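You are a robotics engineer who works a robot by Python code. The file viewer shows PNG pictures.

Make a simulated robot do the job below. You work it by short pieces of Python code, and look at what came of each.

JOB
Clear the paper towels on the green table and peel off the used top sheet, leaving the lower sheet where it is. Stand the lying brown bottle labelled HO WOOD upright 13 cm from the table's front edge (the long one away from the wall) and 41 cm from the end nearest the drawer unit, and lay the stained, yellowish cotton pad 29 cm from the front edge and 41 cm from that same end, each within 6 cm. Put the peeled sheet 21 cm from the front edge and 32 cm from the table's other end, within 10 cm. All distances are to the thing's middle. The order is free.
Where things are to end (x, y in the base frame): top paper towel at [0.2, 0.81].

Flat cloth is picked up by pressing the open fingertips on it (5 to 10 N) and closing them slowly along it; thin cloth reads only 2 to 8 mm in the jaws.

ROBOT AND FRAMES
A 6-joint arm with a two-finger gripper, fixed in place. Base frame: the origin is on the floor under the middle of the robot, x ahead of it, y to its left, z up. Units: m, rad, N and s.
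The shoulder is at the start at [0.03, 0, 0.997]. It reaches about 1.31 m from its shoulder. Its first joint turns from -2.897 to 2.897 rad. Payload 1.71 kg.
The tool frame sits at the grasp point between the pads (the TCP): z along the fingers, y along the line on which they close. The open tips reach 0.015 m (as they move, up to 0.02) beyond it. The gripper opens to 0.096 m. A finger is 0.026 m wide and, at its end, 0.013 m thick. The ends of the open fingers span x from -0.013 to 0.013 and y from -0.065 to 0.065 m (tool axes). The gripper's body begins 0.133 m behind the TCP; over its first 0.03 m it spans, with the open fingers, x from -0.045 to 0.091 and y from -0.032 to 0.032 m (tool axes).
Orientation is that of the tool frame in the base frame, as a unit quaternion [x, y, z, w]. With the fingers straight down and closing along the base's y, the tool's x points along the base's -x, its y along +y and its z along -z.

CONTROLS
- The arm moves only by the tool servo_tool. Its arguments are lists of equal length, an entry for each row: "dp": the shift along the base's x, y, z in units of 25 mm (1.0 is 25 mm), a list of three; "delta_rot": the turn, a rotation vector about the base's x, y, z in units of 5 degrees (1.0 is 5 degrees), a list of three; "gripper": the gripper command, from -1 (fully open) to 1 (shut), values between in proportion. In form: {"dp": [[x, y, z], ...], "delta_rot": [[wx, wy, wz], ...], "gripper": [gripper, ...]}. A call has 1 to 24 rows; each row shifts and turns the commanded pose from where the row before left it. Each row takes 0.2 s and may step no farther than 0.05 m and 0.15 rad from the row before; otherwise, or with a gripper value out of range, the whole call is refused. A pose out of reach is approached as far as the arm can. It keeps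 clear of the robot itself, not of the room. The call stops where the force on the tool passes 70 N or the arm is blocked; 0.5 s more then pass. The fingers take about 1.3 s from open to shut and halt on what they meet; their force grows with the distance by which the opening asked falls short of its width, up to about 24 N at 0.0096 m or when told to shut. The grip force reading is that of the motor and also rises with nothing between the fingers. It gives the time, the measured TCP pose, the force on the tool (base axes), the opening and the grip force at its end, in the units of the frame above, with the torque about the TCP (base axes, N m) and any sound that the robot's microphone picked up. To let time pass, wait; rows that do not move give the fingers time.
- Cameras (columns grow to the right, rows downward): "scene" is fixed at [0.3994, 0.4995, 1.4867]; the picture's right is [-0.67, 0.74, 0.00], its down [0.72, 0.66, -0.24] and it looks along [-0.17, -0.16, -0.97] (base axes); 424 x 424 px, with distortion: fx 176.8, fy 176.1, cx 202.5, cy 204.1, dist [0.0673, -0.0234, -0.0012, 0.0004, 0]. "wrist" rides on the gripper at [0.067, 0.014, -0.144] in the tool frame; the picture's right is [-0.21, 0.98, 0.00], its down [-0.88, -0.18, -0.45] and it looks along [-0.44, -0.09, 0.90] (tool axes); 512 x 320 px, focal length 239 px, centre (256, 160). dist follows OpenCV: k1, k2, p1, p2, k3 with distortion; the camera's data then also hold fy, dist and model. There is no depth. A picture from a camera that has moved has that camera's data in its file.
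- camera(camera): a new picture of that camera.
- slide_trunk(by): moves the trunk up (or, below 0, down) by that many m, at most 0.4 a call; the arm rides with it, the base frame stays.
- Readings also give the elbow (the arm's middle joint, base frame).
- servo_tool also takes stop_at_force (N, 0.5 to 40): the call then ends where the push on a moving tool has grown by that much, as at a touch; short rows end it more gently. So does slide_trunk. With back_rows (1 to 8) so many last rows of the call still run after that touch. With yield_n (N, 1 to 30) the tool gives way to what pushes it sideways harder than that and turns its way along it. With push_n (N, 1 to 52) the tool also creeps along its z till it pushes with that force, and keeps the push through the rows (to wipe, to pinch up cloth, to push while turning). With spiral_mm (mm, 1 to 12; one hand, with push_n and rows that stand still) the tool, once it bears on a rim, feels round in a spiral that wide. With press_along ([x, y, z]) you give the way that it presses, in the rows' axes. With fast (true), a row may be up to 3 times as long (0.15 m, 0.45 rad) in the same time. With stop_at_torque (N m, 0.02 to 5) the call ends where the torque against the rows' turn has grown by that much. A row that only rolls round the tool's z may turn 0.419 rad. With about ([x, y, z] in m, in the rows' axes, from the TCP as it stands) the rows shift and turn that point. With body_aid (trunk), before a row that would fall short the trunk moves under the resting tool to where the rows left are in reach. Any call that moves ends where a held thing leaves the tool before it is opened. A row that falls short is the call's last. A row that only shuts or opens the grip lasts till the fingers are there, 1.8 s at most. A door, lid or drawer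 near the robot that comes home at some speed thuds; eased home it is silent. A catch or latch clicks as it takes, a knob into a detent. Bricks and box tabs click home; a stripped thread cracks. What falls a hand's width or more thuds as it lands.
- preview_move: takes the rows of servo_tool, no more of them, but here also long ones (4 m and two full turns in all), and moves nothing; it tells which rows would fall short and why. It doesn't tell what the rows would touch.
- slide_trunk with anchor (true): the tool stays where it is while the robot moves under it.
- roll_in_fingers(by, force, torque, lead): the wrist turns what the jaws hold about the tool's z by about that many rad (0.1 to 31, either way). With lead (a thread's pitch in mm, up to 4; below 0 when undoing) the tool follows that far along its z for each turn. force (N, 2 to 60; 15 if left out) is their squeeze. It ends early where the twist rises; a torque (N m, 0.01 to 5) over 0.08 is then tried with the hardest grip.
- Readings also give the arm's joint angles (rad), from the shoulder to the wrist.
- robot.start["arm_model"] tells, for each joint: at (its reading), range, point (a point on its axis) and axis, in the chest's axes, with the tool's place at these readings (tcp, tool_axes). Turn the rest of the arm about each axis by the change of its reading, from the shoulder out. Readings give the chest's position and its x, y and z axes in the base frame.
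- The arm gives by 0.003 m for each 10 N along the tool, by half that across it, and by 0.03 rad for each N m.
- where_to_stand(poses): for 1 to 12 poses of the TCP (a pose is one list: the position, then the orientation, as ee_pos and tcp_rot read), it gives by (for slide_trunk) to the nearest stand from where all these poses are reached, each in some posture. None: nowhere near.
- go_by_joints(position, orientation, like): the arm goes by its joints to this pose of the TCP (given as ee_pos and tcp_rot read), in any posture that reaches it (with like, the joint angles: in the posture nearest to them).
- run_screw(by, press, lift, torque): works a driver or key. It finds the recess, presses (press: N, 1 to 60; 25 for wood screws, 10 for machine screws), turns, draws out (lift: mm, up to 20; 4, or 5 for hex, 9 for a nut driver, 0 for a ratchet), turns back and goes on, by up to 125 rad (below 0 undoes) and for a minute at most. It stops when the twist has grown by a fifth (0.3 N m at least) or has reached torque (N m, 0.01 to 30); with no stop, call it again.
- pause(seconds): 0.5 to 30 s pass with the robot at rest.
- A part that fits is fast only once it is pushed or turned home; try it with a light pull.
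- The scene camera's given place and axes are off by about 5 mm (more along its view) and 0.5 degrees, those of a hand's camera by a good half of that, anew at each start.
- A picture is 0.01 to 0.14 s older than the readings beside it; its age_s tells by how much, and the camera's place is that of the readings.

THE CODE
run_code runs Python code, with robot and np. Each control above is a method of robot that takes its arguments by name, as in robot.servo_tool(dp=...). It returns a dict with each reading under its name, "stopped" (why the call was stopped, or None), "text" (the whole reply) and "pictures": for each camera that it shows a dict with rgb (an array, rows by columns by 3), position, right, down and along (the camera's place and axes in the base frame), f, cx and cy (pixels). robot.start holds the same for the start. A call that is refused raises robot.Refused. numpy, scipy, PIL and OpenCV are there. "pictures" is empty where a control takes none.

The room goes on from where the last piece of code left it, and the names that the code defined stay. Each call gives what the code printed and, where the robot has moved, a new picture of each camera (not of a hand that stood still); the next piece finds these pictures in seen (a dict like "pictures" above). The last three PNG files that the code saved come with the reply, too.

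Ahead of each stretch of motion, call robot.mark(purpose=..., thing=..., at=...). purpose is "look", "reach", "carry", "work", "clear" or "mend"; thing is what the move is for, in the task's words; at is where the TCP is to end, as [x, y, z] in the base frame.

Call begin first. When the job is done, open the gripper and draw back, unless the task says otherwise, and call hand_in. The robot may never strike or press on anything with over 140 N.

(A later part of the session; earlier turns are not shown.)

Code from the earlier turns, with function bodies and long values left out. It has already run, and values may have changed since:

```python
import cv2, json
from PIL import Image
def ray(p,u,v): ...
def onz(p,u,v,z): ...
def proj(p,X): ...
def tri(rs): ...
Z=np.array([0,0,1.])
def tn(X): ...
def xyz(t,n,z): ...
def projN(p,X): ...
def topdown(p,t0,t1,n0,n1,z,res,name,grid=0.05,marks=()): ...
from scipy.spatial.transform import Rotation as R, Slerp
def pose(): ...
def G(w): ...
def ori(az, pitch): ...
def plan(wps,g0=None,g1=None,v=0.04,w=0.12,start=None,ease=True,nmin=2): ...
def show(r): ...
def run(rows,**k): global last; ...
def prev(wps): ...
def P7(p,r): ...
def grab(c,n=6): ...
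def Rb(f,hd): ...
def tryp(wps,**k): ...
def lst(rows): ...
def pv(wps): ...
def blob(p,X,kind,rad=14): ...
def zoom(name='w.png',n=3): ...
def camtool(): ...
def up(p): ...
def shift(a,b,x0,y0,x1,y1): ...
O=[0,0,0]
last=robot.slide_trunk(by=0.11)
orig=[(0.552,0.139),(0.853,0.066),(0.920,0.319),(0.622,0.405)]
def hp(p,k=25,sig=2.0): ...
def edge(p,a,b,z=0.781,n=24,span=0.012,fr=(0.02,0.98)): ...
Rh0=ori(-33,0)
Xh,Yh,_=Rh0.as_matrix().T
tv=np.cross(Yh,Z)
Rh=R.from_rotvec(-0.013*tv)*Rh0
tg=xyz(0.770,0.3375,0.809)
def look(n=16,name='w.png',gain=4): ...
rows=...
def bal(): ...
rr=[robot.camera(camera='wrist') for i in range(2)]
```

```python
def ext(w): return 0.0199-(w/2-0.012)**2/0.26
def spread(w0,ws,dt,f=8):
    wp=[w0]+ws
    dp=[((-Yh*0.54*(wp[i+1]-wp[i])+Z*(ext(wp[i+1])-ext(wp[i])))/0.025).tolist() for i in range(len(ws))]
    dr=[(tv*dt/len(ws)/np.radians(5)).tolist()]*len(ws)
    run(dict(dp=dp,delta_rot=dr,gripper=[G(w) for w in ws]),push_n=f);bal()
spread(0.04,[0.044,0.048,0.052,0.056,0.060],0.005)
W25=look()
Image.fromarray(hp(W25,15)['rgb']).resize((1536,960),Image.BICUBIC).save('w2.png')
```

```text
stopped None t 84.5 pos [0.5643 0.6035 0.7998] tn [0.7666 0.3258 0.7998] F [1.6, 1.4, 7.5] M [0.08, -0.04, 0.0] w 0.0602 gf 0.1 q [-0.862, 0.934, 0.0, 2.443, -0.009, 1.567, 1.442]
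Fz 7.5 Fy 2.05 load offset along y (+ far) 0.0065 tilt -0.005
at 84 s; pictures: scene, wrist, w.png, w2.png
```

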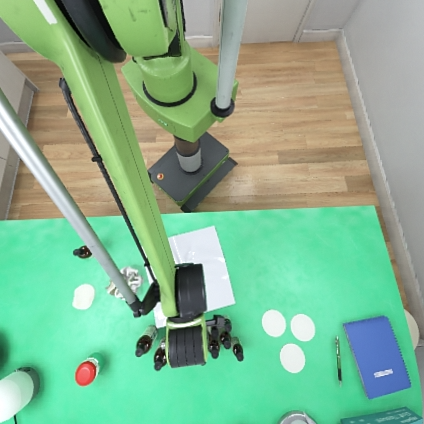

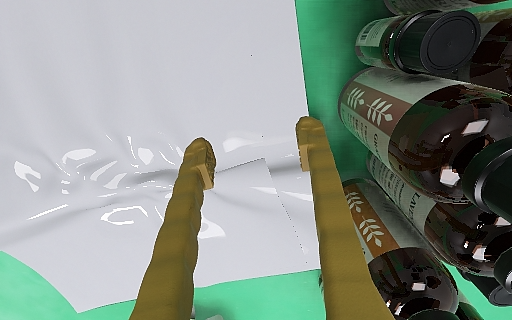

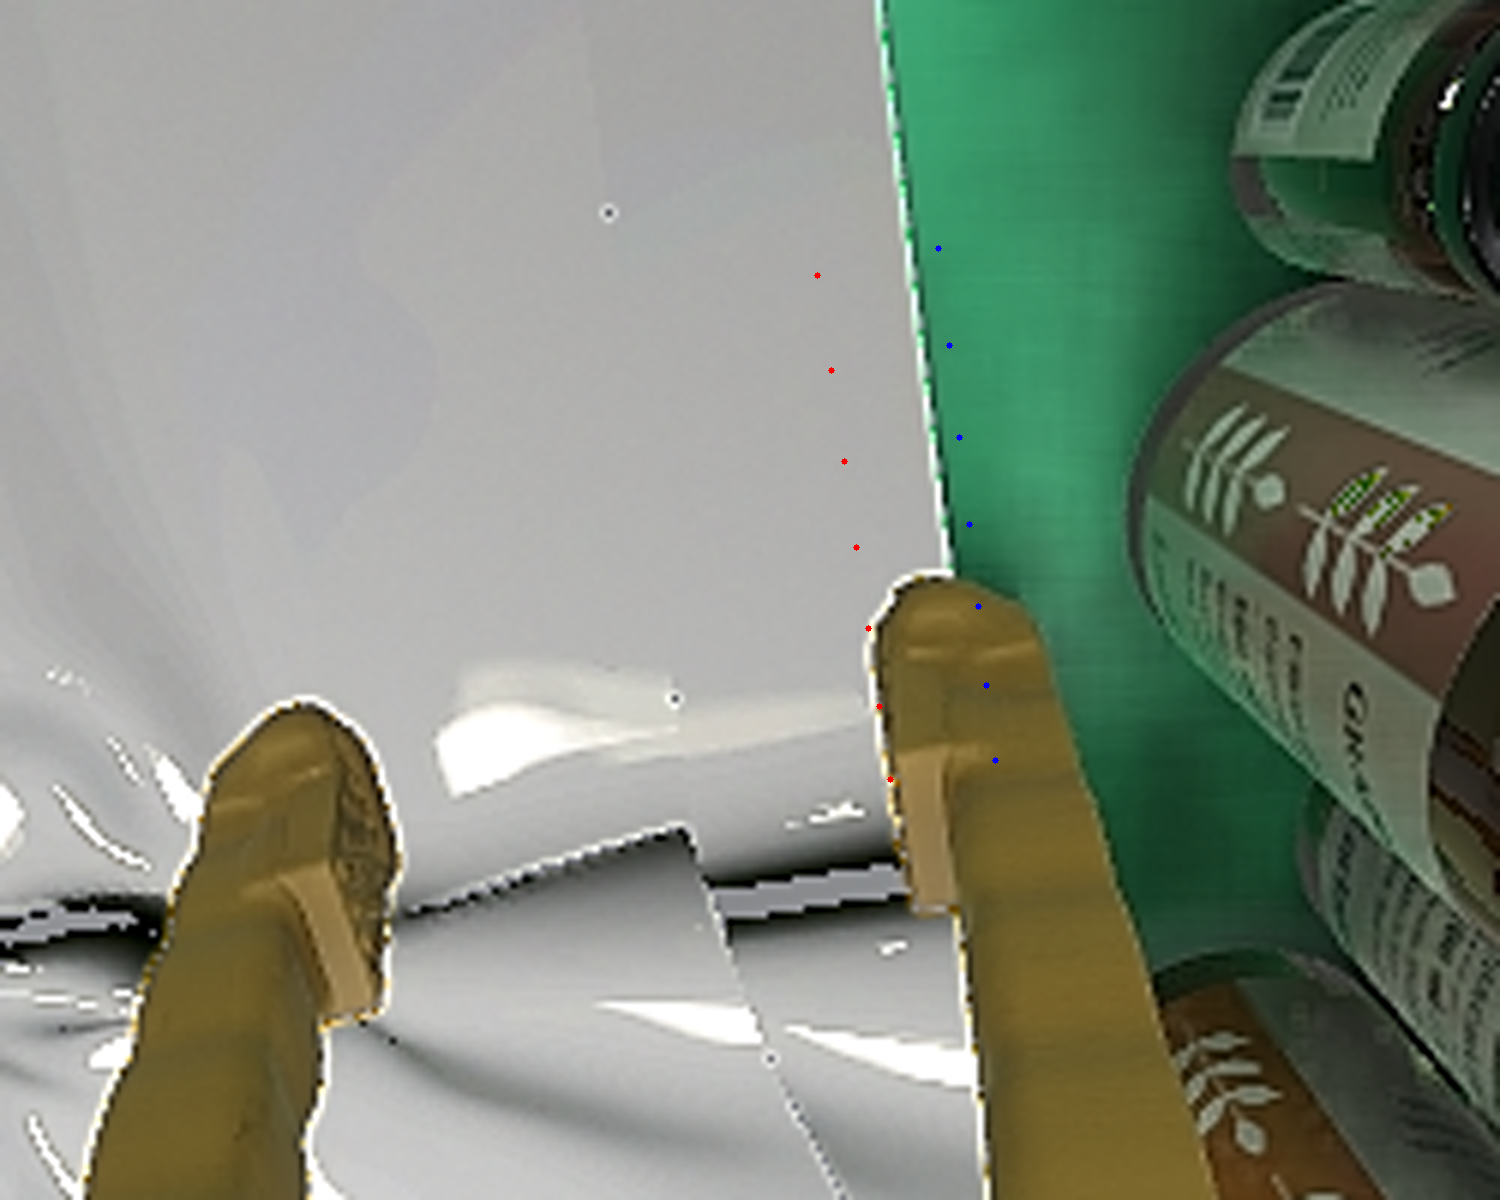

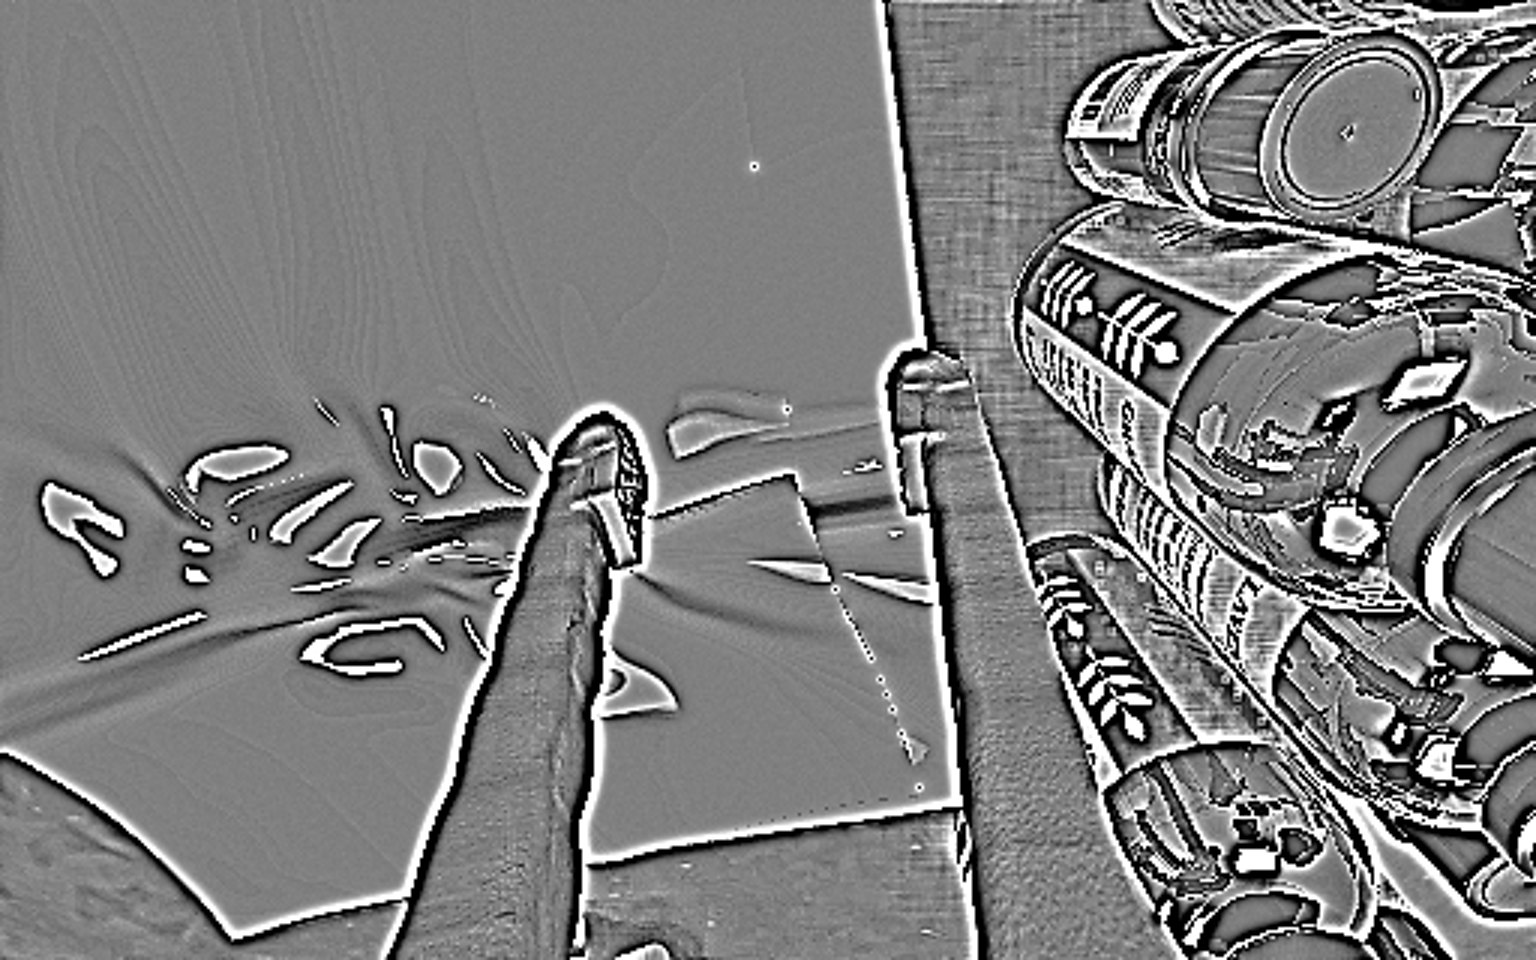

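```python
spread(0.06,[0.0645,0.069,0.0735,0.078,0.0825,0.087,0.0915,0.096],0.001)
W26=look();S26=grab('scene',8)
Image.fromarray(hp(W26,15)['rgb']).resize((1536,960),Image.BICUBIC).save('w2.png')
topdown(S26,0.5,0.96,-0.04,0.46,0.781,0.0005,'td2.png',0.05,orig);
```

```text
stopped None t 86.5 pos [0.5528 0.5895 0.7964] tn [0.7647 0.3078 0.7964] F [-0.4, 2.0, 8.0] M [0.13, -0.09, 0.01] w 0.0954 gf 0.6 q [-0.859, 0.915, 0.0, 2.48, -0.007, 1.566, 1.438]
Fz 8.0 Fy 1.46 load offset along y (+ far) 0.0162 tilt -0.0036
at 87 s; pictures: scene, wrist, w.png, w2.png, td2.png
```

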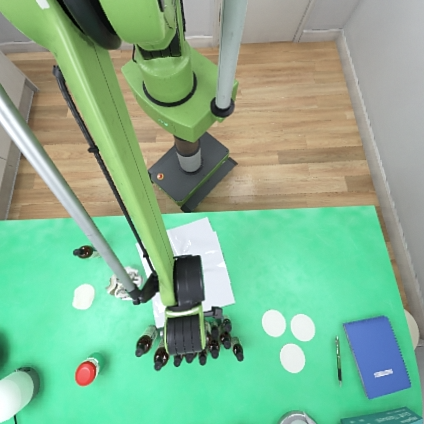

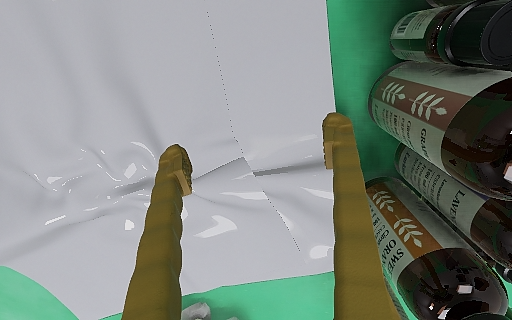

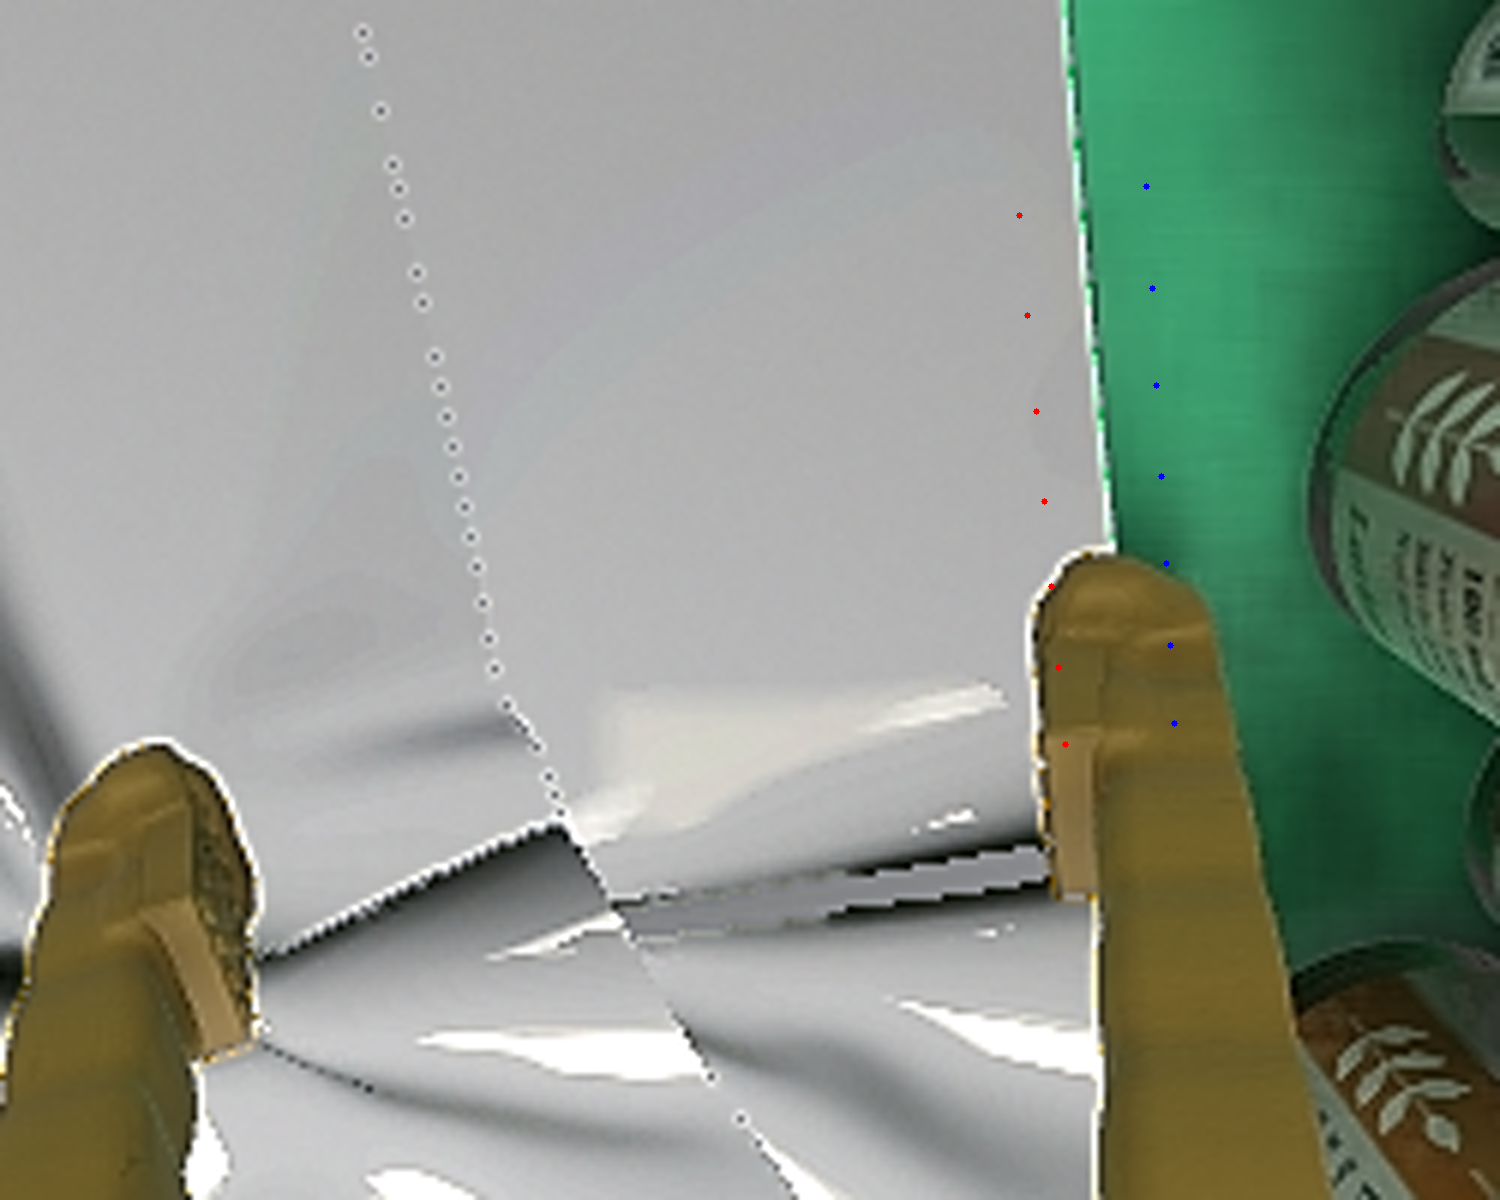

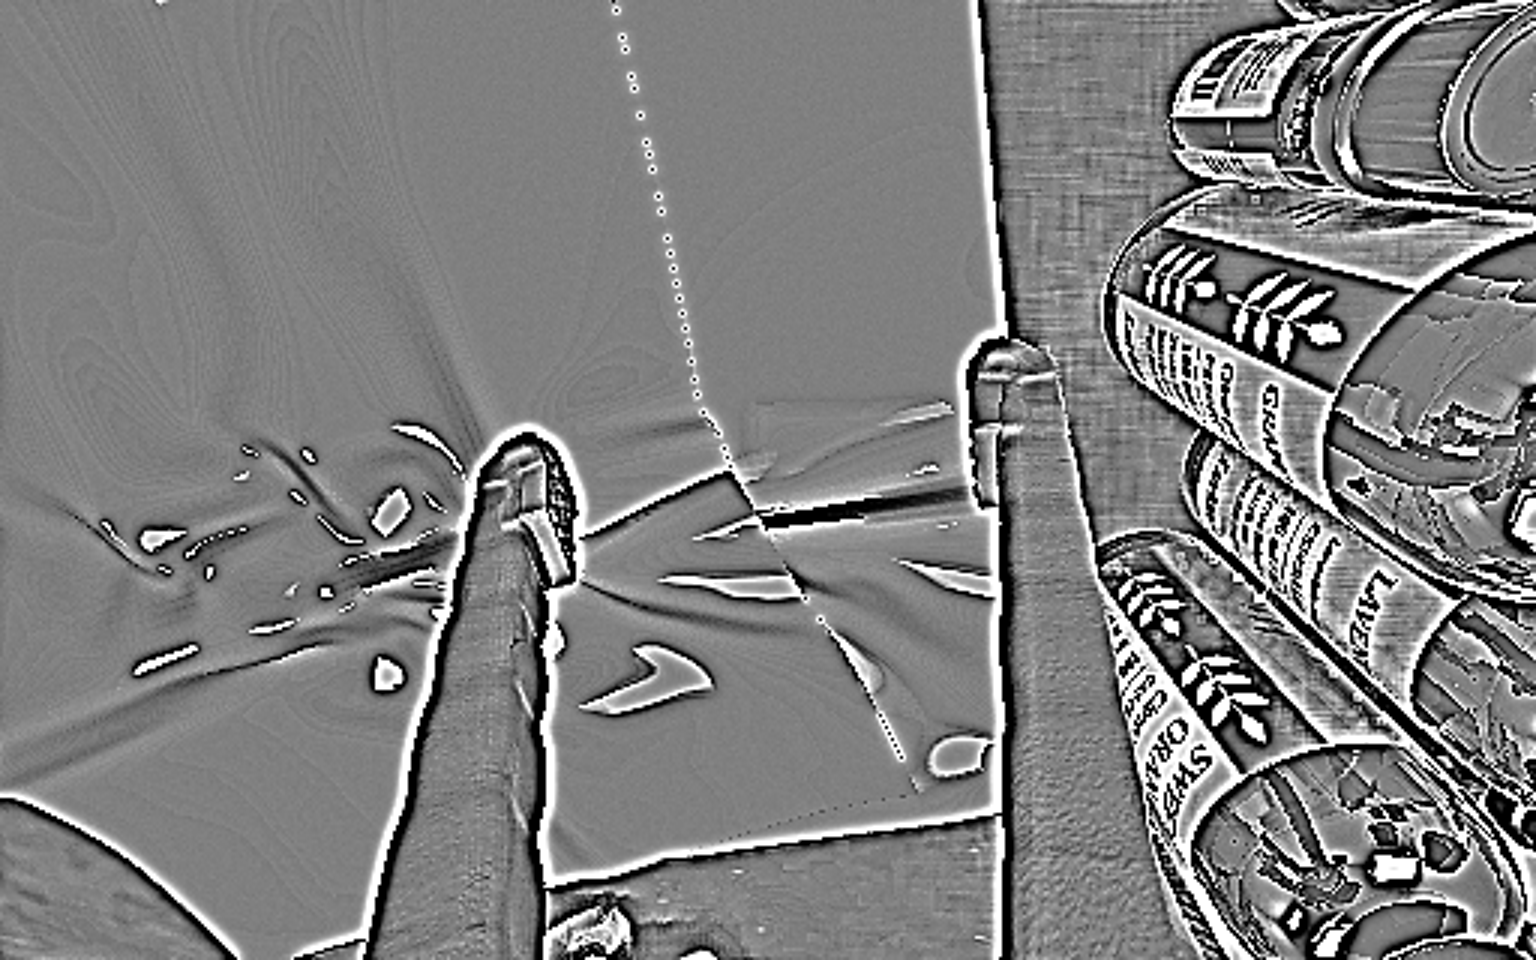

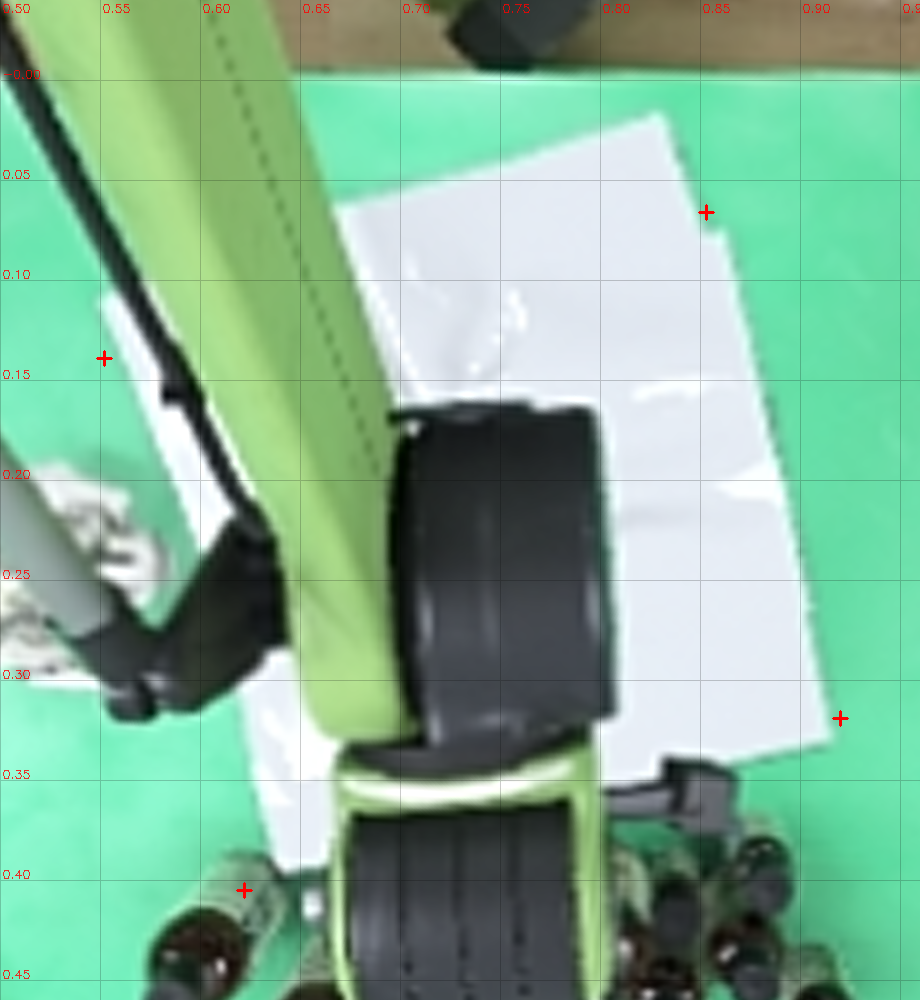

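```python
p,r=pose();Rk=ori(61,-3);Yk=Rk.as_matrix()[:,1]
PK=xyz(0.773,0.060,0.80)
rows=plan([(p+[0,0,0.03]-0.006*Yh,ori(-32,0)),(xyz(0.768,0.2,0.855),ori(12,-1)),(xyz(0.772,0.08,0.842),ori(55,-3)),(PK+[0,0,0.018],Rk)],-1,G(0.06),v=0.035,w=0.135)
n=len(rows['dp']);rows['gripper']=np.interp(np.arange(n),[3,n-5],[-1,G(0.06)]).tolist()
t=robot.preview_move(**rows)['text'];print(t,n)
r2={k:list(v) for k,v in rows.items()};r2['dp'].append([0,0,-0.024/0.025]);r2['delta_rot'].append(O);r2['gripper'].append(0)
t2=robot.preview_move(**r2)['text'];print(t2)
if 'every row' in t and 'every row' in t2:
    robot.mark(purpose='reach',thing='top paper towel',at=PK.tolist())
    run(rows);print(pose()[1].as_matrix().round(4))
    W27=grab('wrist',16);S27=grab('scene',8)
    Image.fromarray(hp(W27,15)['rgb']).resize((1536,960),Image.BICUBIC).save('w2.png')
    topdown(W27,0.5,0.96,-0.04,0.46,0.781,0.0005,'td.png',0.05,orig+[tn(PK)]);
    topdown(S27,0.5,0.96,-0.04,0.46,0.781,0.0005,'td2.png',0.05,orig);
```

```text
every row is in reach 16
every row is in reach
stopped None t 90.2 pos [0.3713 0.4201 0.8154] tn [0.7722 0.0596 0.8154] F [-0.5, 0.6, -0.5] M [0.02, 0.01, 0.01] w 0.0603 gf 0.0 q [-0.916, 0.654, 0.0, 2.836, -0.023, 1.607, -0.152]
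[[-0.4816 -0.8762 -0.0184]
 [-0.8751  0.4819 -0.0434]
 [ 0.0469 -0.0048 -0.9989]]
at 90 s; pictures: scene, wrist, w2.png, td.png, td2.png
```

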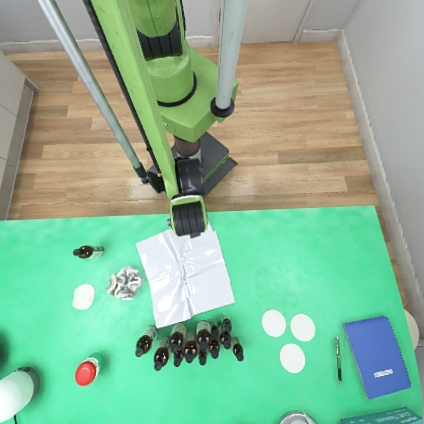

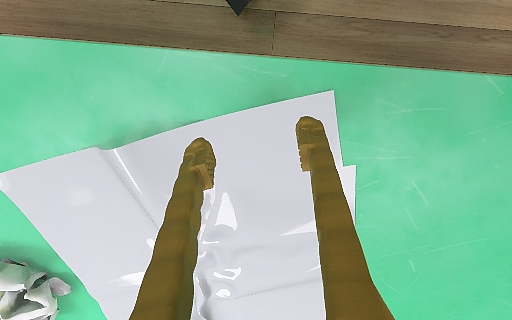

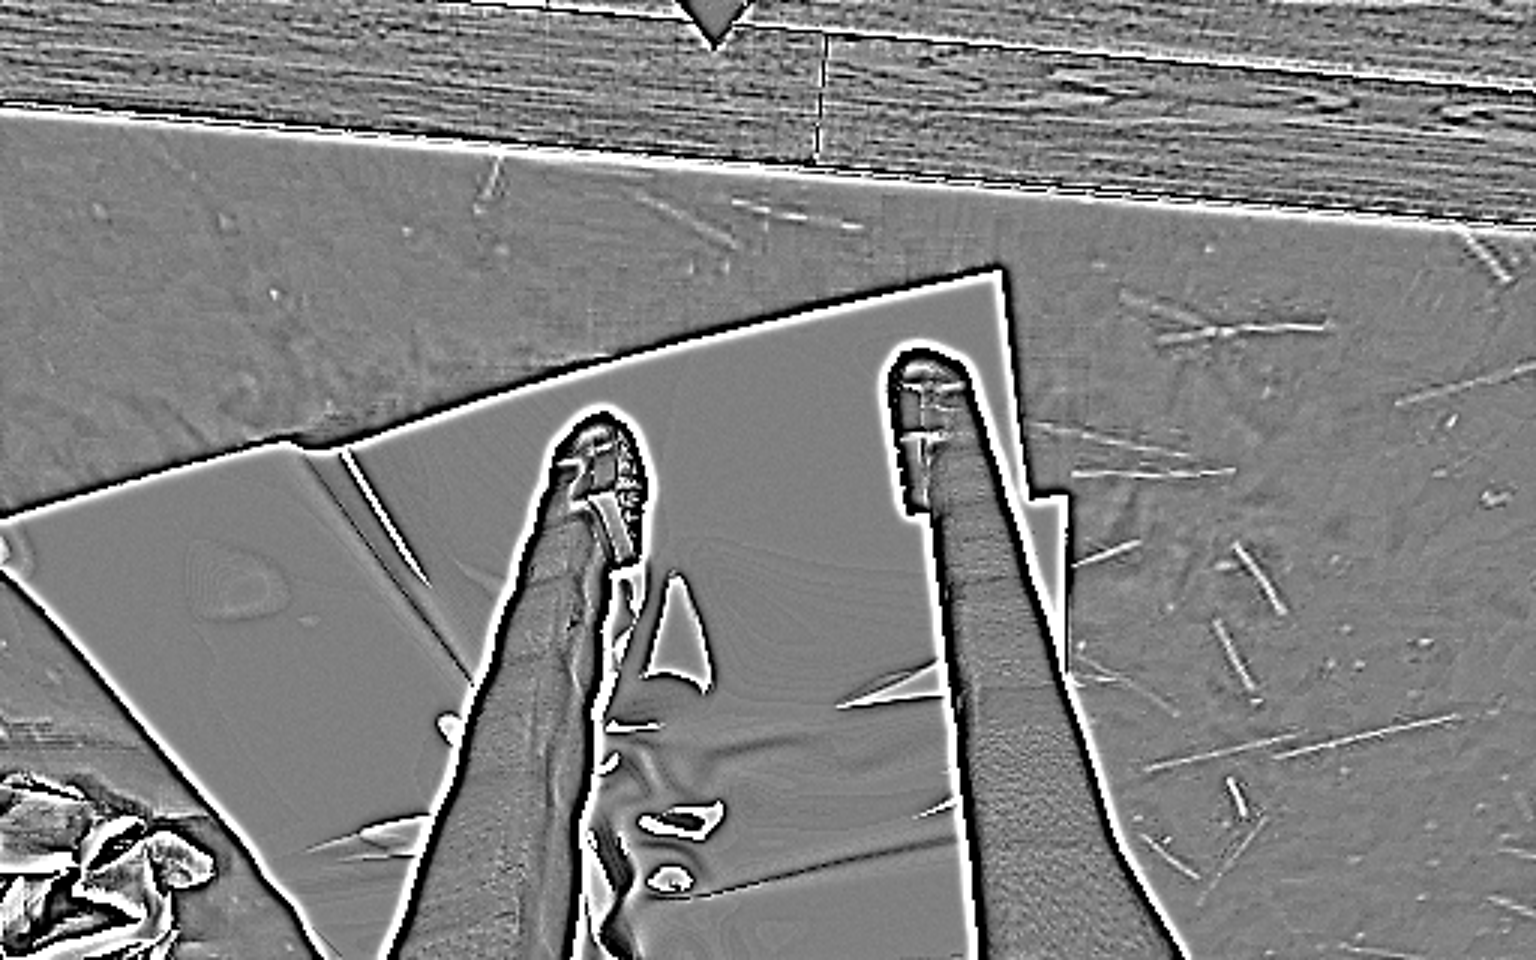

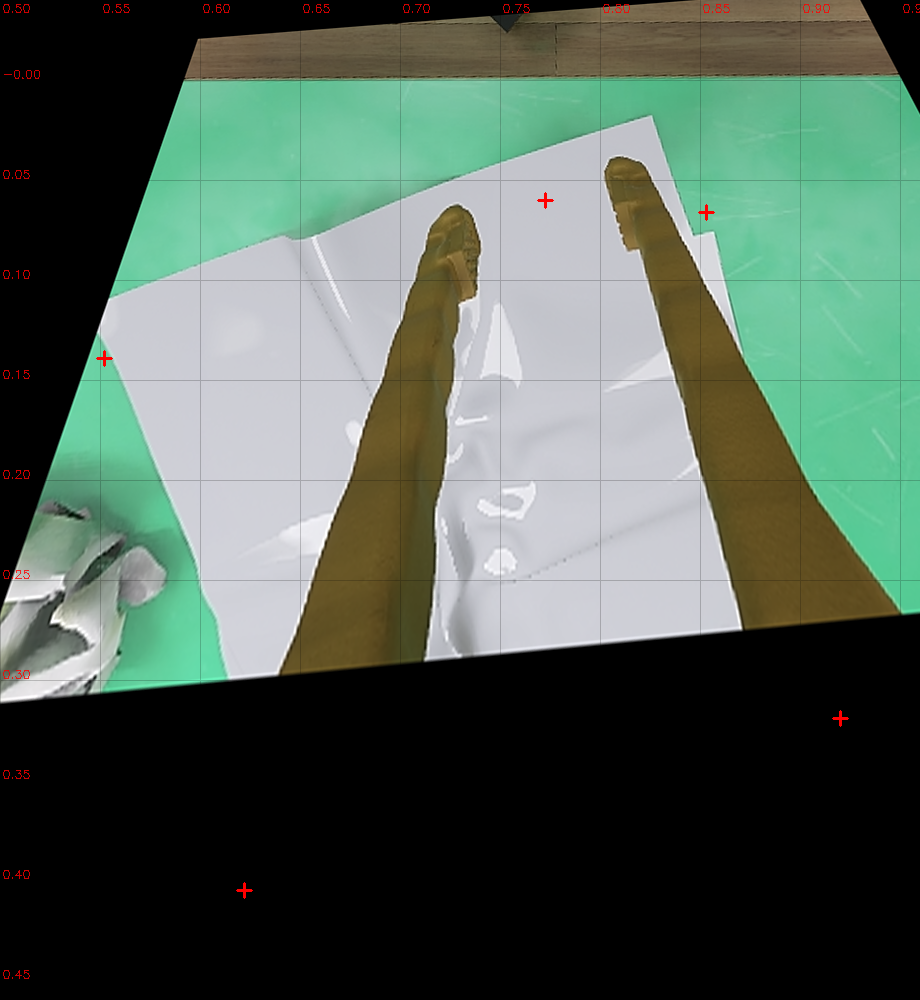

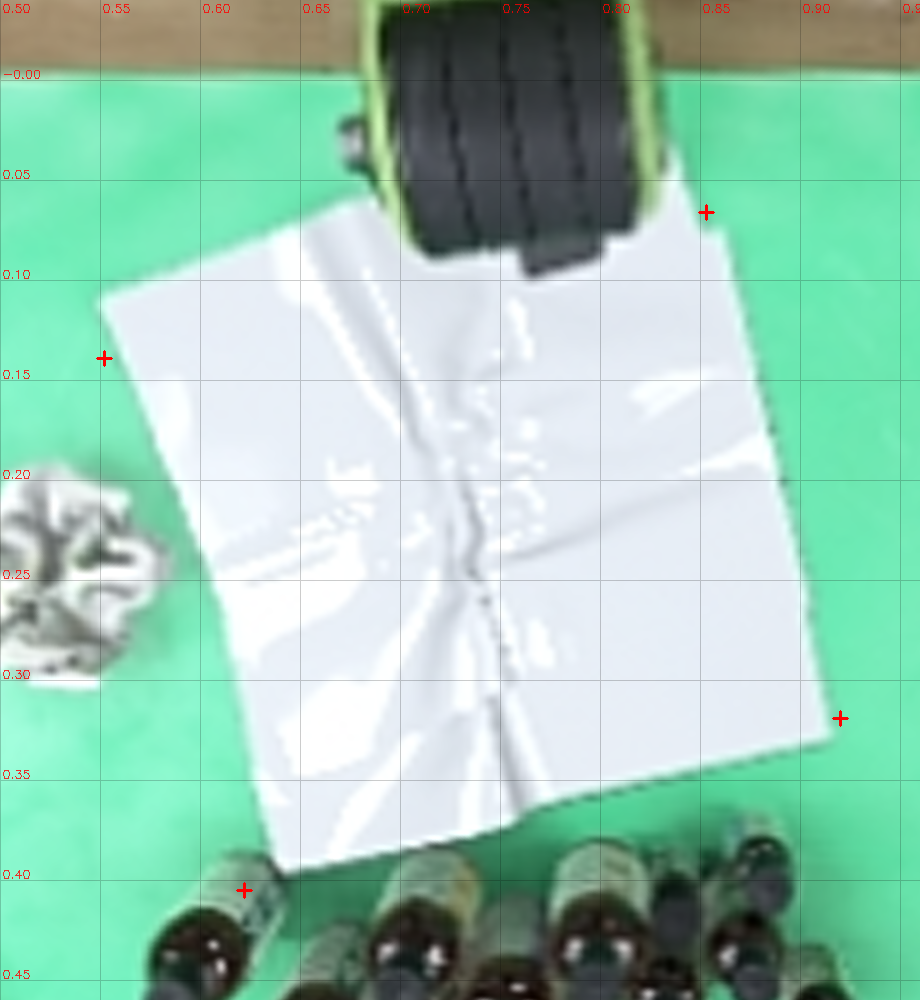

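```python
tk=np.cross(Yk,Z)
robot.mark(purpose='reach',thing='top paper towel',at=xyz(0.75,0.064,0.80).tolist())
rows=dict(dp=[[0,0,-0.2]]*2+[[0,0,-0.08]]*5,delta_rot=[(tk*0.004/np.radians(5)).tolist()]+[O]*6,gripper=[G(0.054)]*7)
run(rows,stop_at_force=3)
ws=[0.054,0.054,0.049,0.044,0.039,0.034,0.029,0.024,0.019,0.014,0.008,0.0,0.0]
wp=[0.054]+ws
dp=[((-Yk*0.45*(wp[i]-wp[i+1])+Z*(ext(wp[i+1])-ext(wp[i])))/0.025).tolist() for i in range(len(ws))]
if last['stopped']:
    run(dict(dp=dp,delta_rot=[O]*len(ws),gripper=[G(w) for w in ws]),push_n=5)
    W28=grab('wrist',8);S28=grab('scene',8)
    Image.fromarray(W28['rgb']).resize((1536,960),Image.BICUBIC).save('w2.png')
    topdown(S28,0.5,0.96,-0.04,0.46,0.781,0.0005,'td2.png',0.05,orig);
```

```text
stopped stopped in row 6: the force on the tool changed by as much as was asked; the commanded pose now lies on the row's line, as far along as the tool got t 92.0 pos [0.3715 0.419  0.799 ] tn [0.7713 0.059  0.799 ] F [0.6, -0.5, -0.2] M [-0.02, 0.0, 0.02] w 0.0542 gf 0.1 q [-0.915, 0.688, 0.0, 2.866, -0.021, 1.609, -0.154]
stopped None t 95.1 pos [0.3947 0.4088 0.7999] tn [0.7477 0.0683 0.7999] F [-0.4, 0.4, 2.4] M [0.01, -0.01, 0.0] w 0.0015 gf 23.8 q [-0.873, 0.691, 0.0, 2.854, -0.024, 1.613, -0.194]
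at 97 s; pictures: scene, wrist, w2.png, td2.png
```

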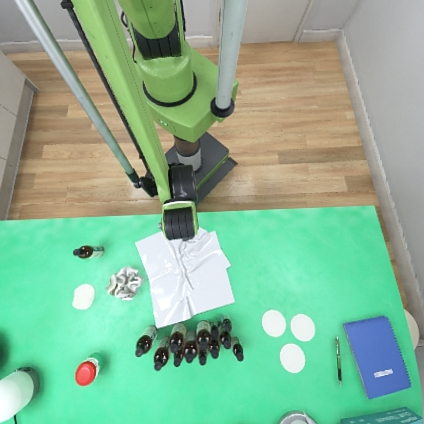

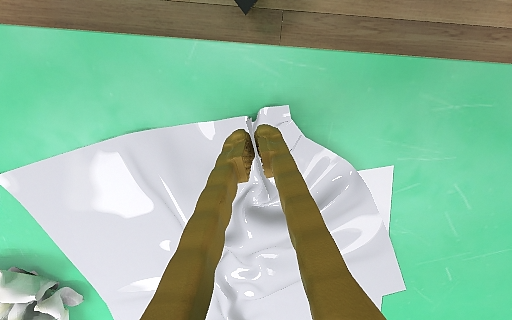

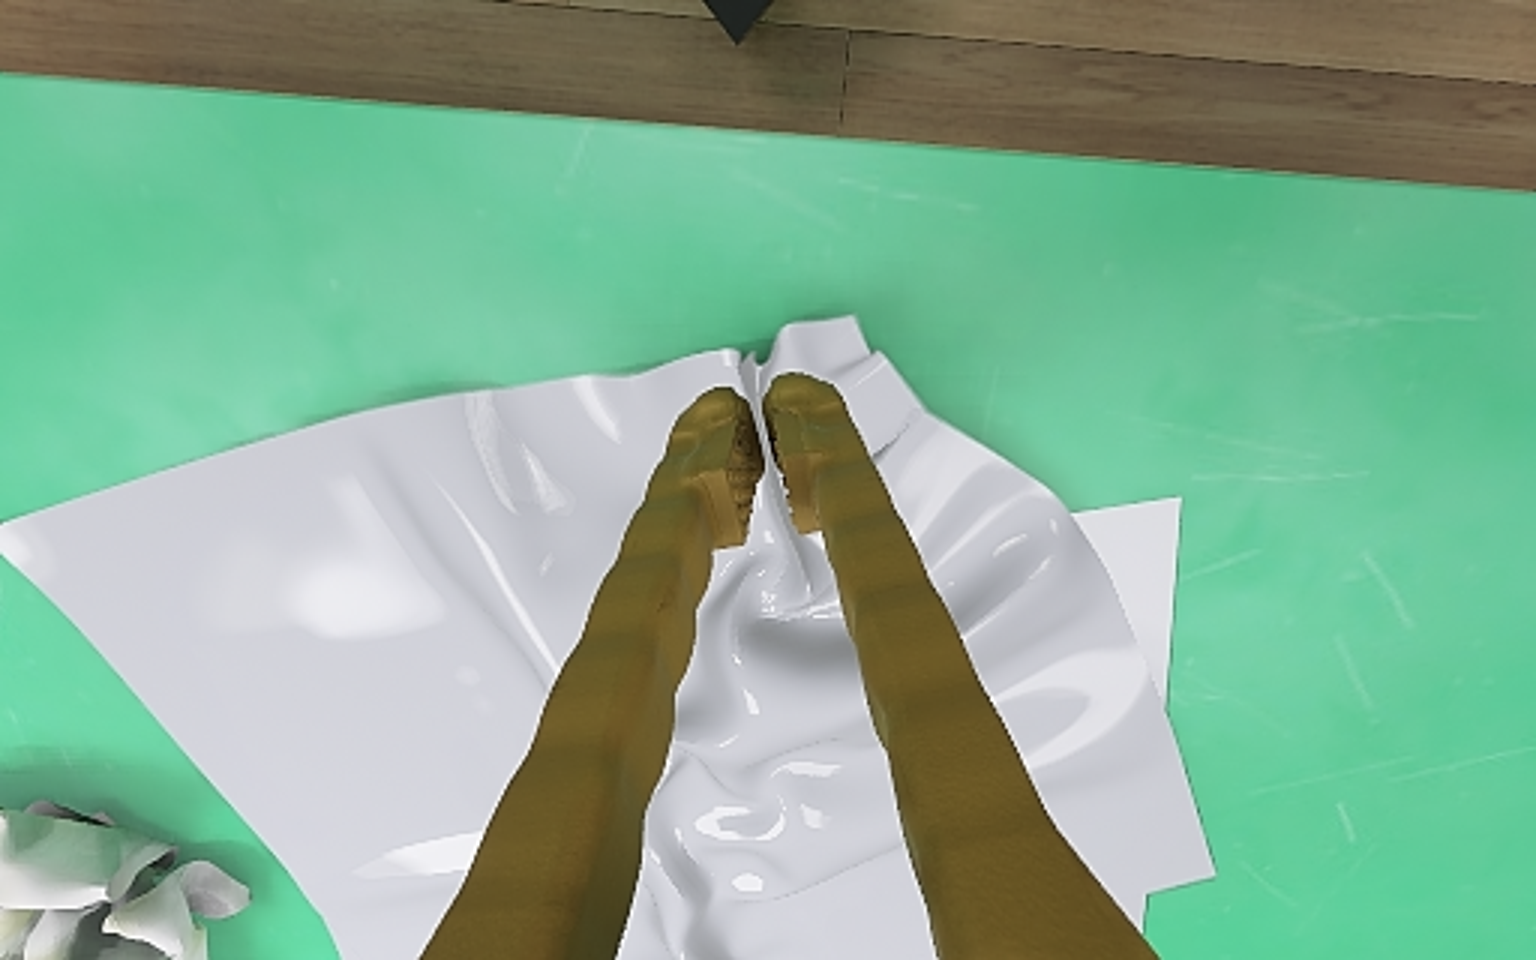

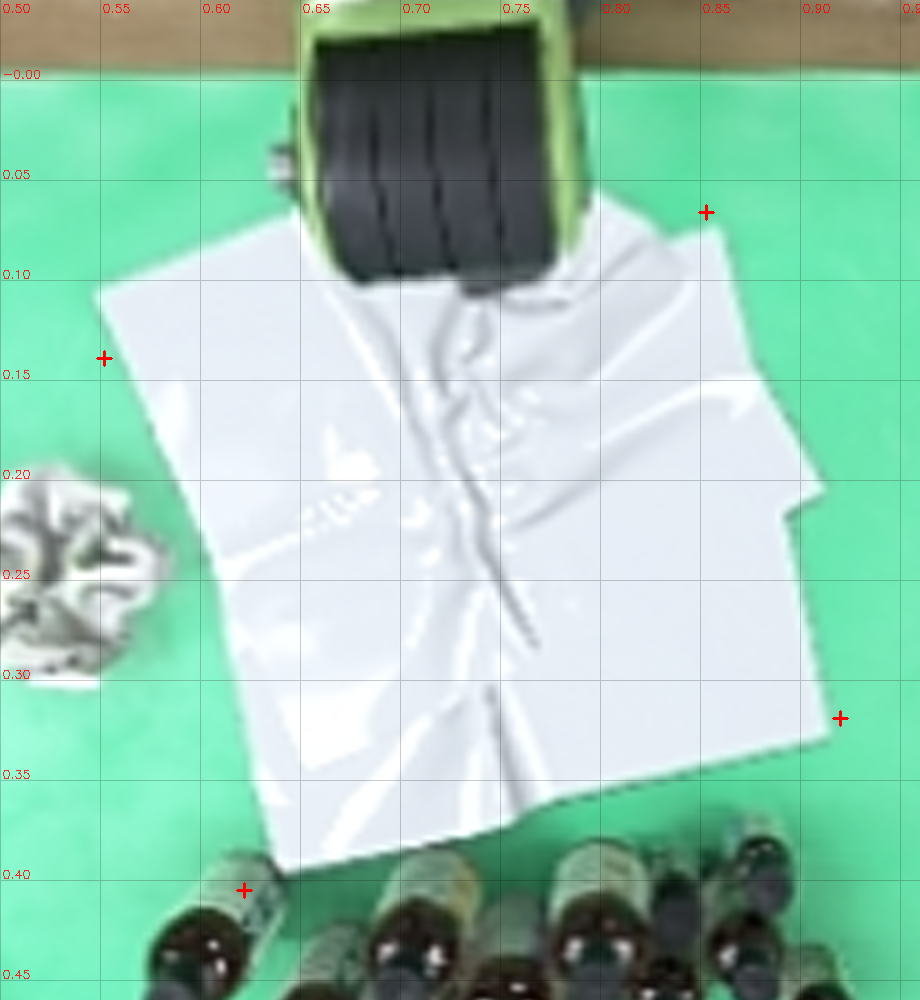

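```python
p,r=pose()
robot.mark(purpose='work',thing='top paper towel',at=xyz(0.76,0.15,1.05).tolist())
last=robot.slide_trunk(by=0.095);show(last)
W29=grab('wrist',4);S29=grab('scene',6)
Image.fromarray(W29['rgb']).resize((1536,960),Image.BICUBIC).save('w2.png')
topdown(S29,0.5,0.96,-0.04,0.46,0.781,0.0005,'td2.png',0.05,orig);
```

```text
stopped None t 98.8 pos [0.3949 0.4083 0.8938] tn [0.7472 0.0681 0.8938] F [1.1, 0.1, 0.1] M [-0.03, 0.0, 0.0] w 0.0015 gf 23.6 q [-0.874, 0.693, 0.0, 2.857, -0.024, 1.613, -0.19]
at 100 s; pictures: scene, wrist, w2.png, td2.png
```

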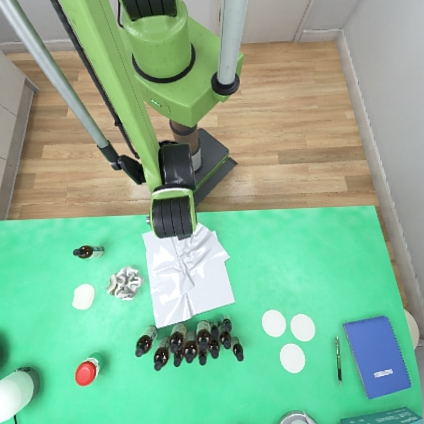

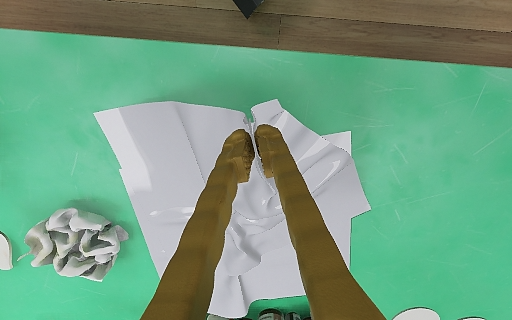

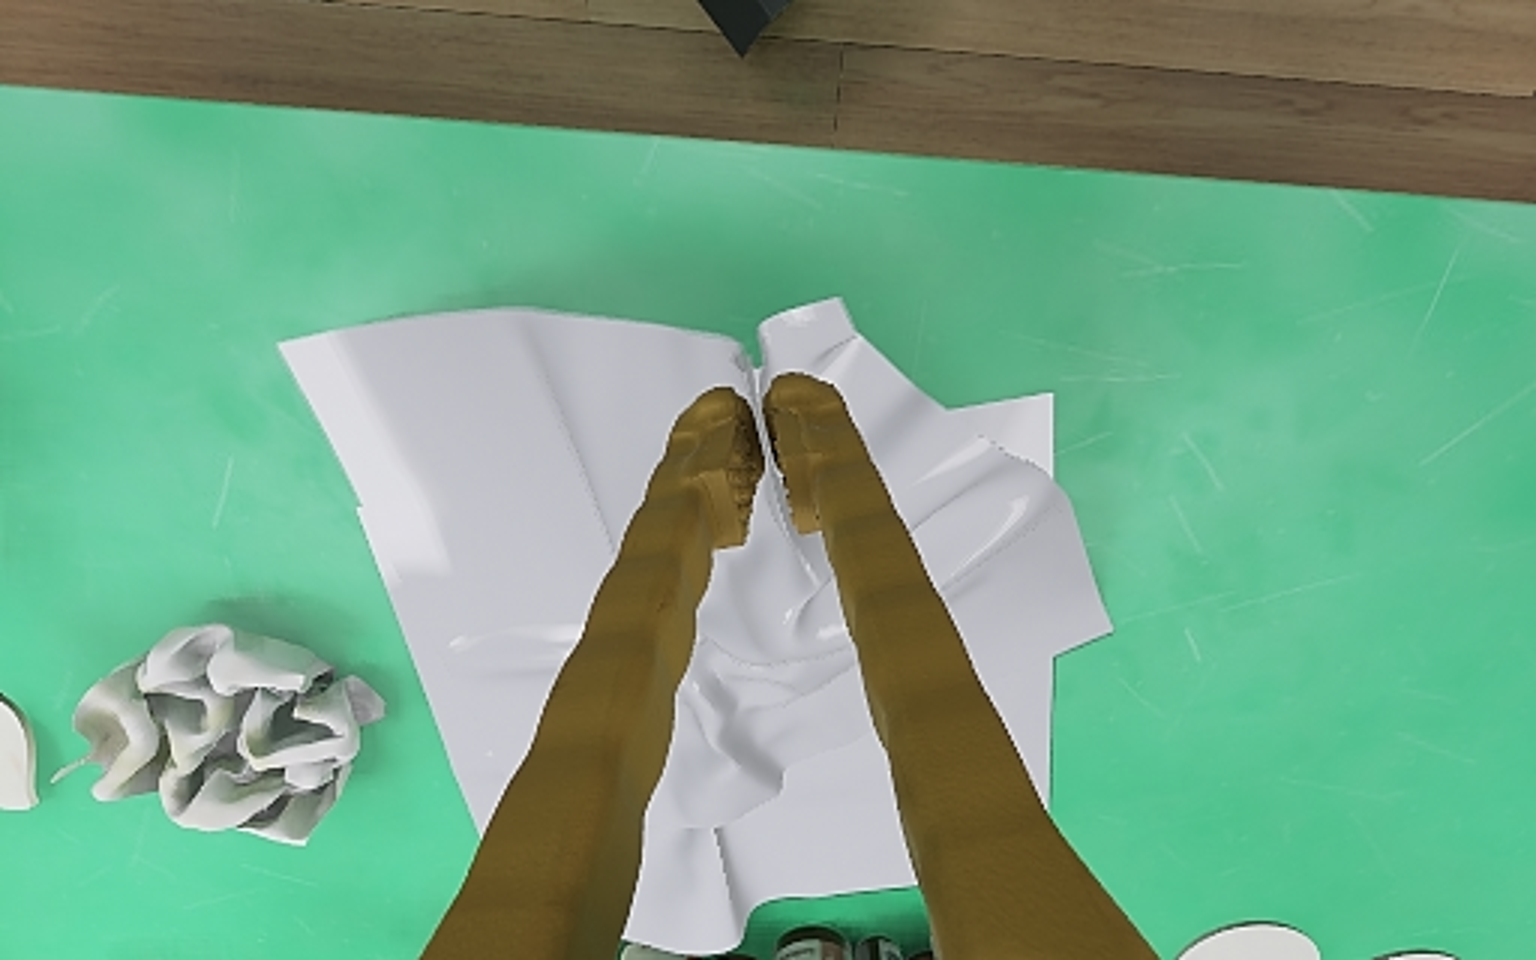

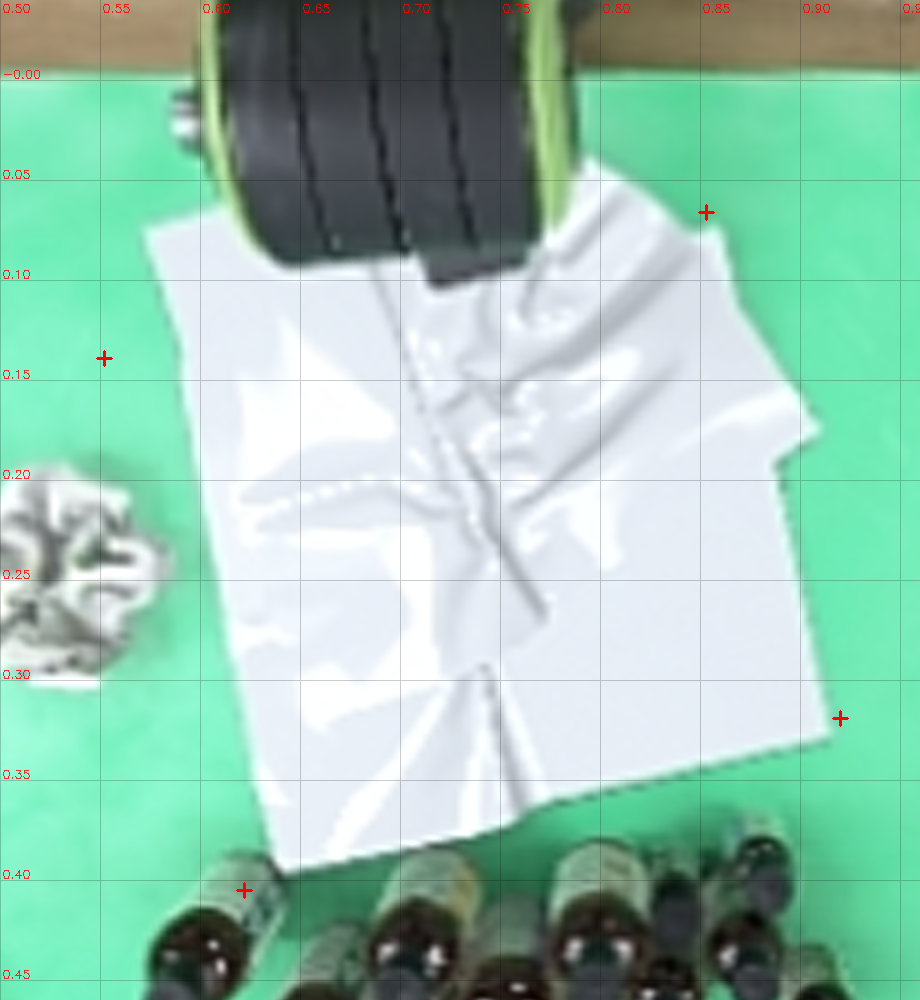

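```python
wps=[(xyz(0.755,0.095,0.99),ori(59,-1)),(xyz(0.80,0.10,1.07),ori(57,0))]
rows=plan(wps,1,v=0.022,w=0.1)
t=robot.preview_move(**rows)['text'];print(t)
print(pv(wps+[(xyz(0.92,0.12,1.075),ori(55,0)),(xyz(1.05,0.2,1.075),ori(50,0)),(xyz(1.15,0.27,1.06),ori(45,0)),(xyz(1.22,0.15,0.9),ori(45,0)),(xyz(1.25,0.10,0.802),ori(45,0))]))
if 'every row' in t:
    run(rows)
    W30=grab('wrist',4);S30=grab('scene',6)
    Image.fromarray(W30['rgb']).resize((1536,960),Image.BICUBIC).save('w2.png')
    topdown(S30,0.5,1.1,-0.04,0.46,0.781,0.0005,'td2.png',0.05,orig);
```

```text
every row is in reach
would fall short: row 7 (row 7: the arm would meet the robot's body; short by 0.044 m and 0.0 rad; no clear posture reaches the last pose from here; it does with the tool turned by [-0.192, 0.192, 0.0] rad about the base axes; with body_aid the robot looks for a place from which the rows are in reach)
stopped None t 105.9 pos [0.3787 0.4682 1.0709] tn [0.8012 0.0987 1.0709] F [1.2, -0.2, 1.2] M [0.02, 0.01, -0.01] w 0.0022 gf 23.7 q [-0.958, 0.353, 0.0, 2.435, -0.01, 1.559, -0.035]
at 107 s; pictures: scene, wrist, w2.png, td2.png
```

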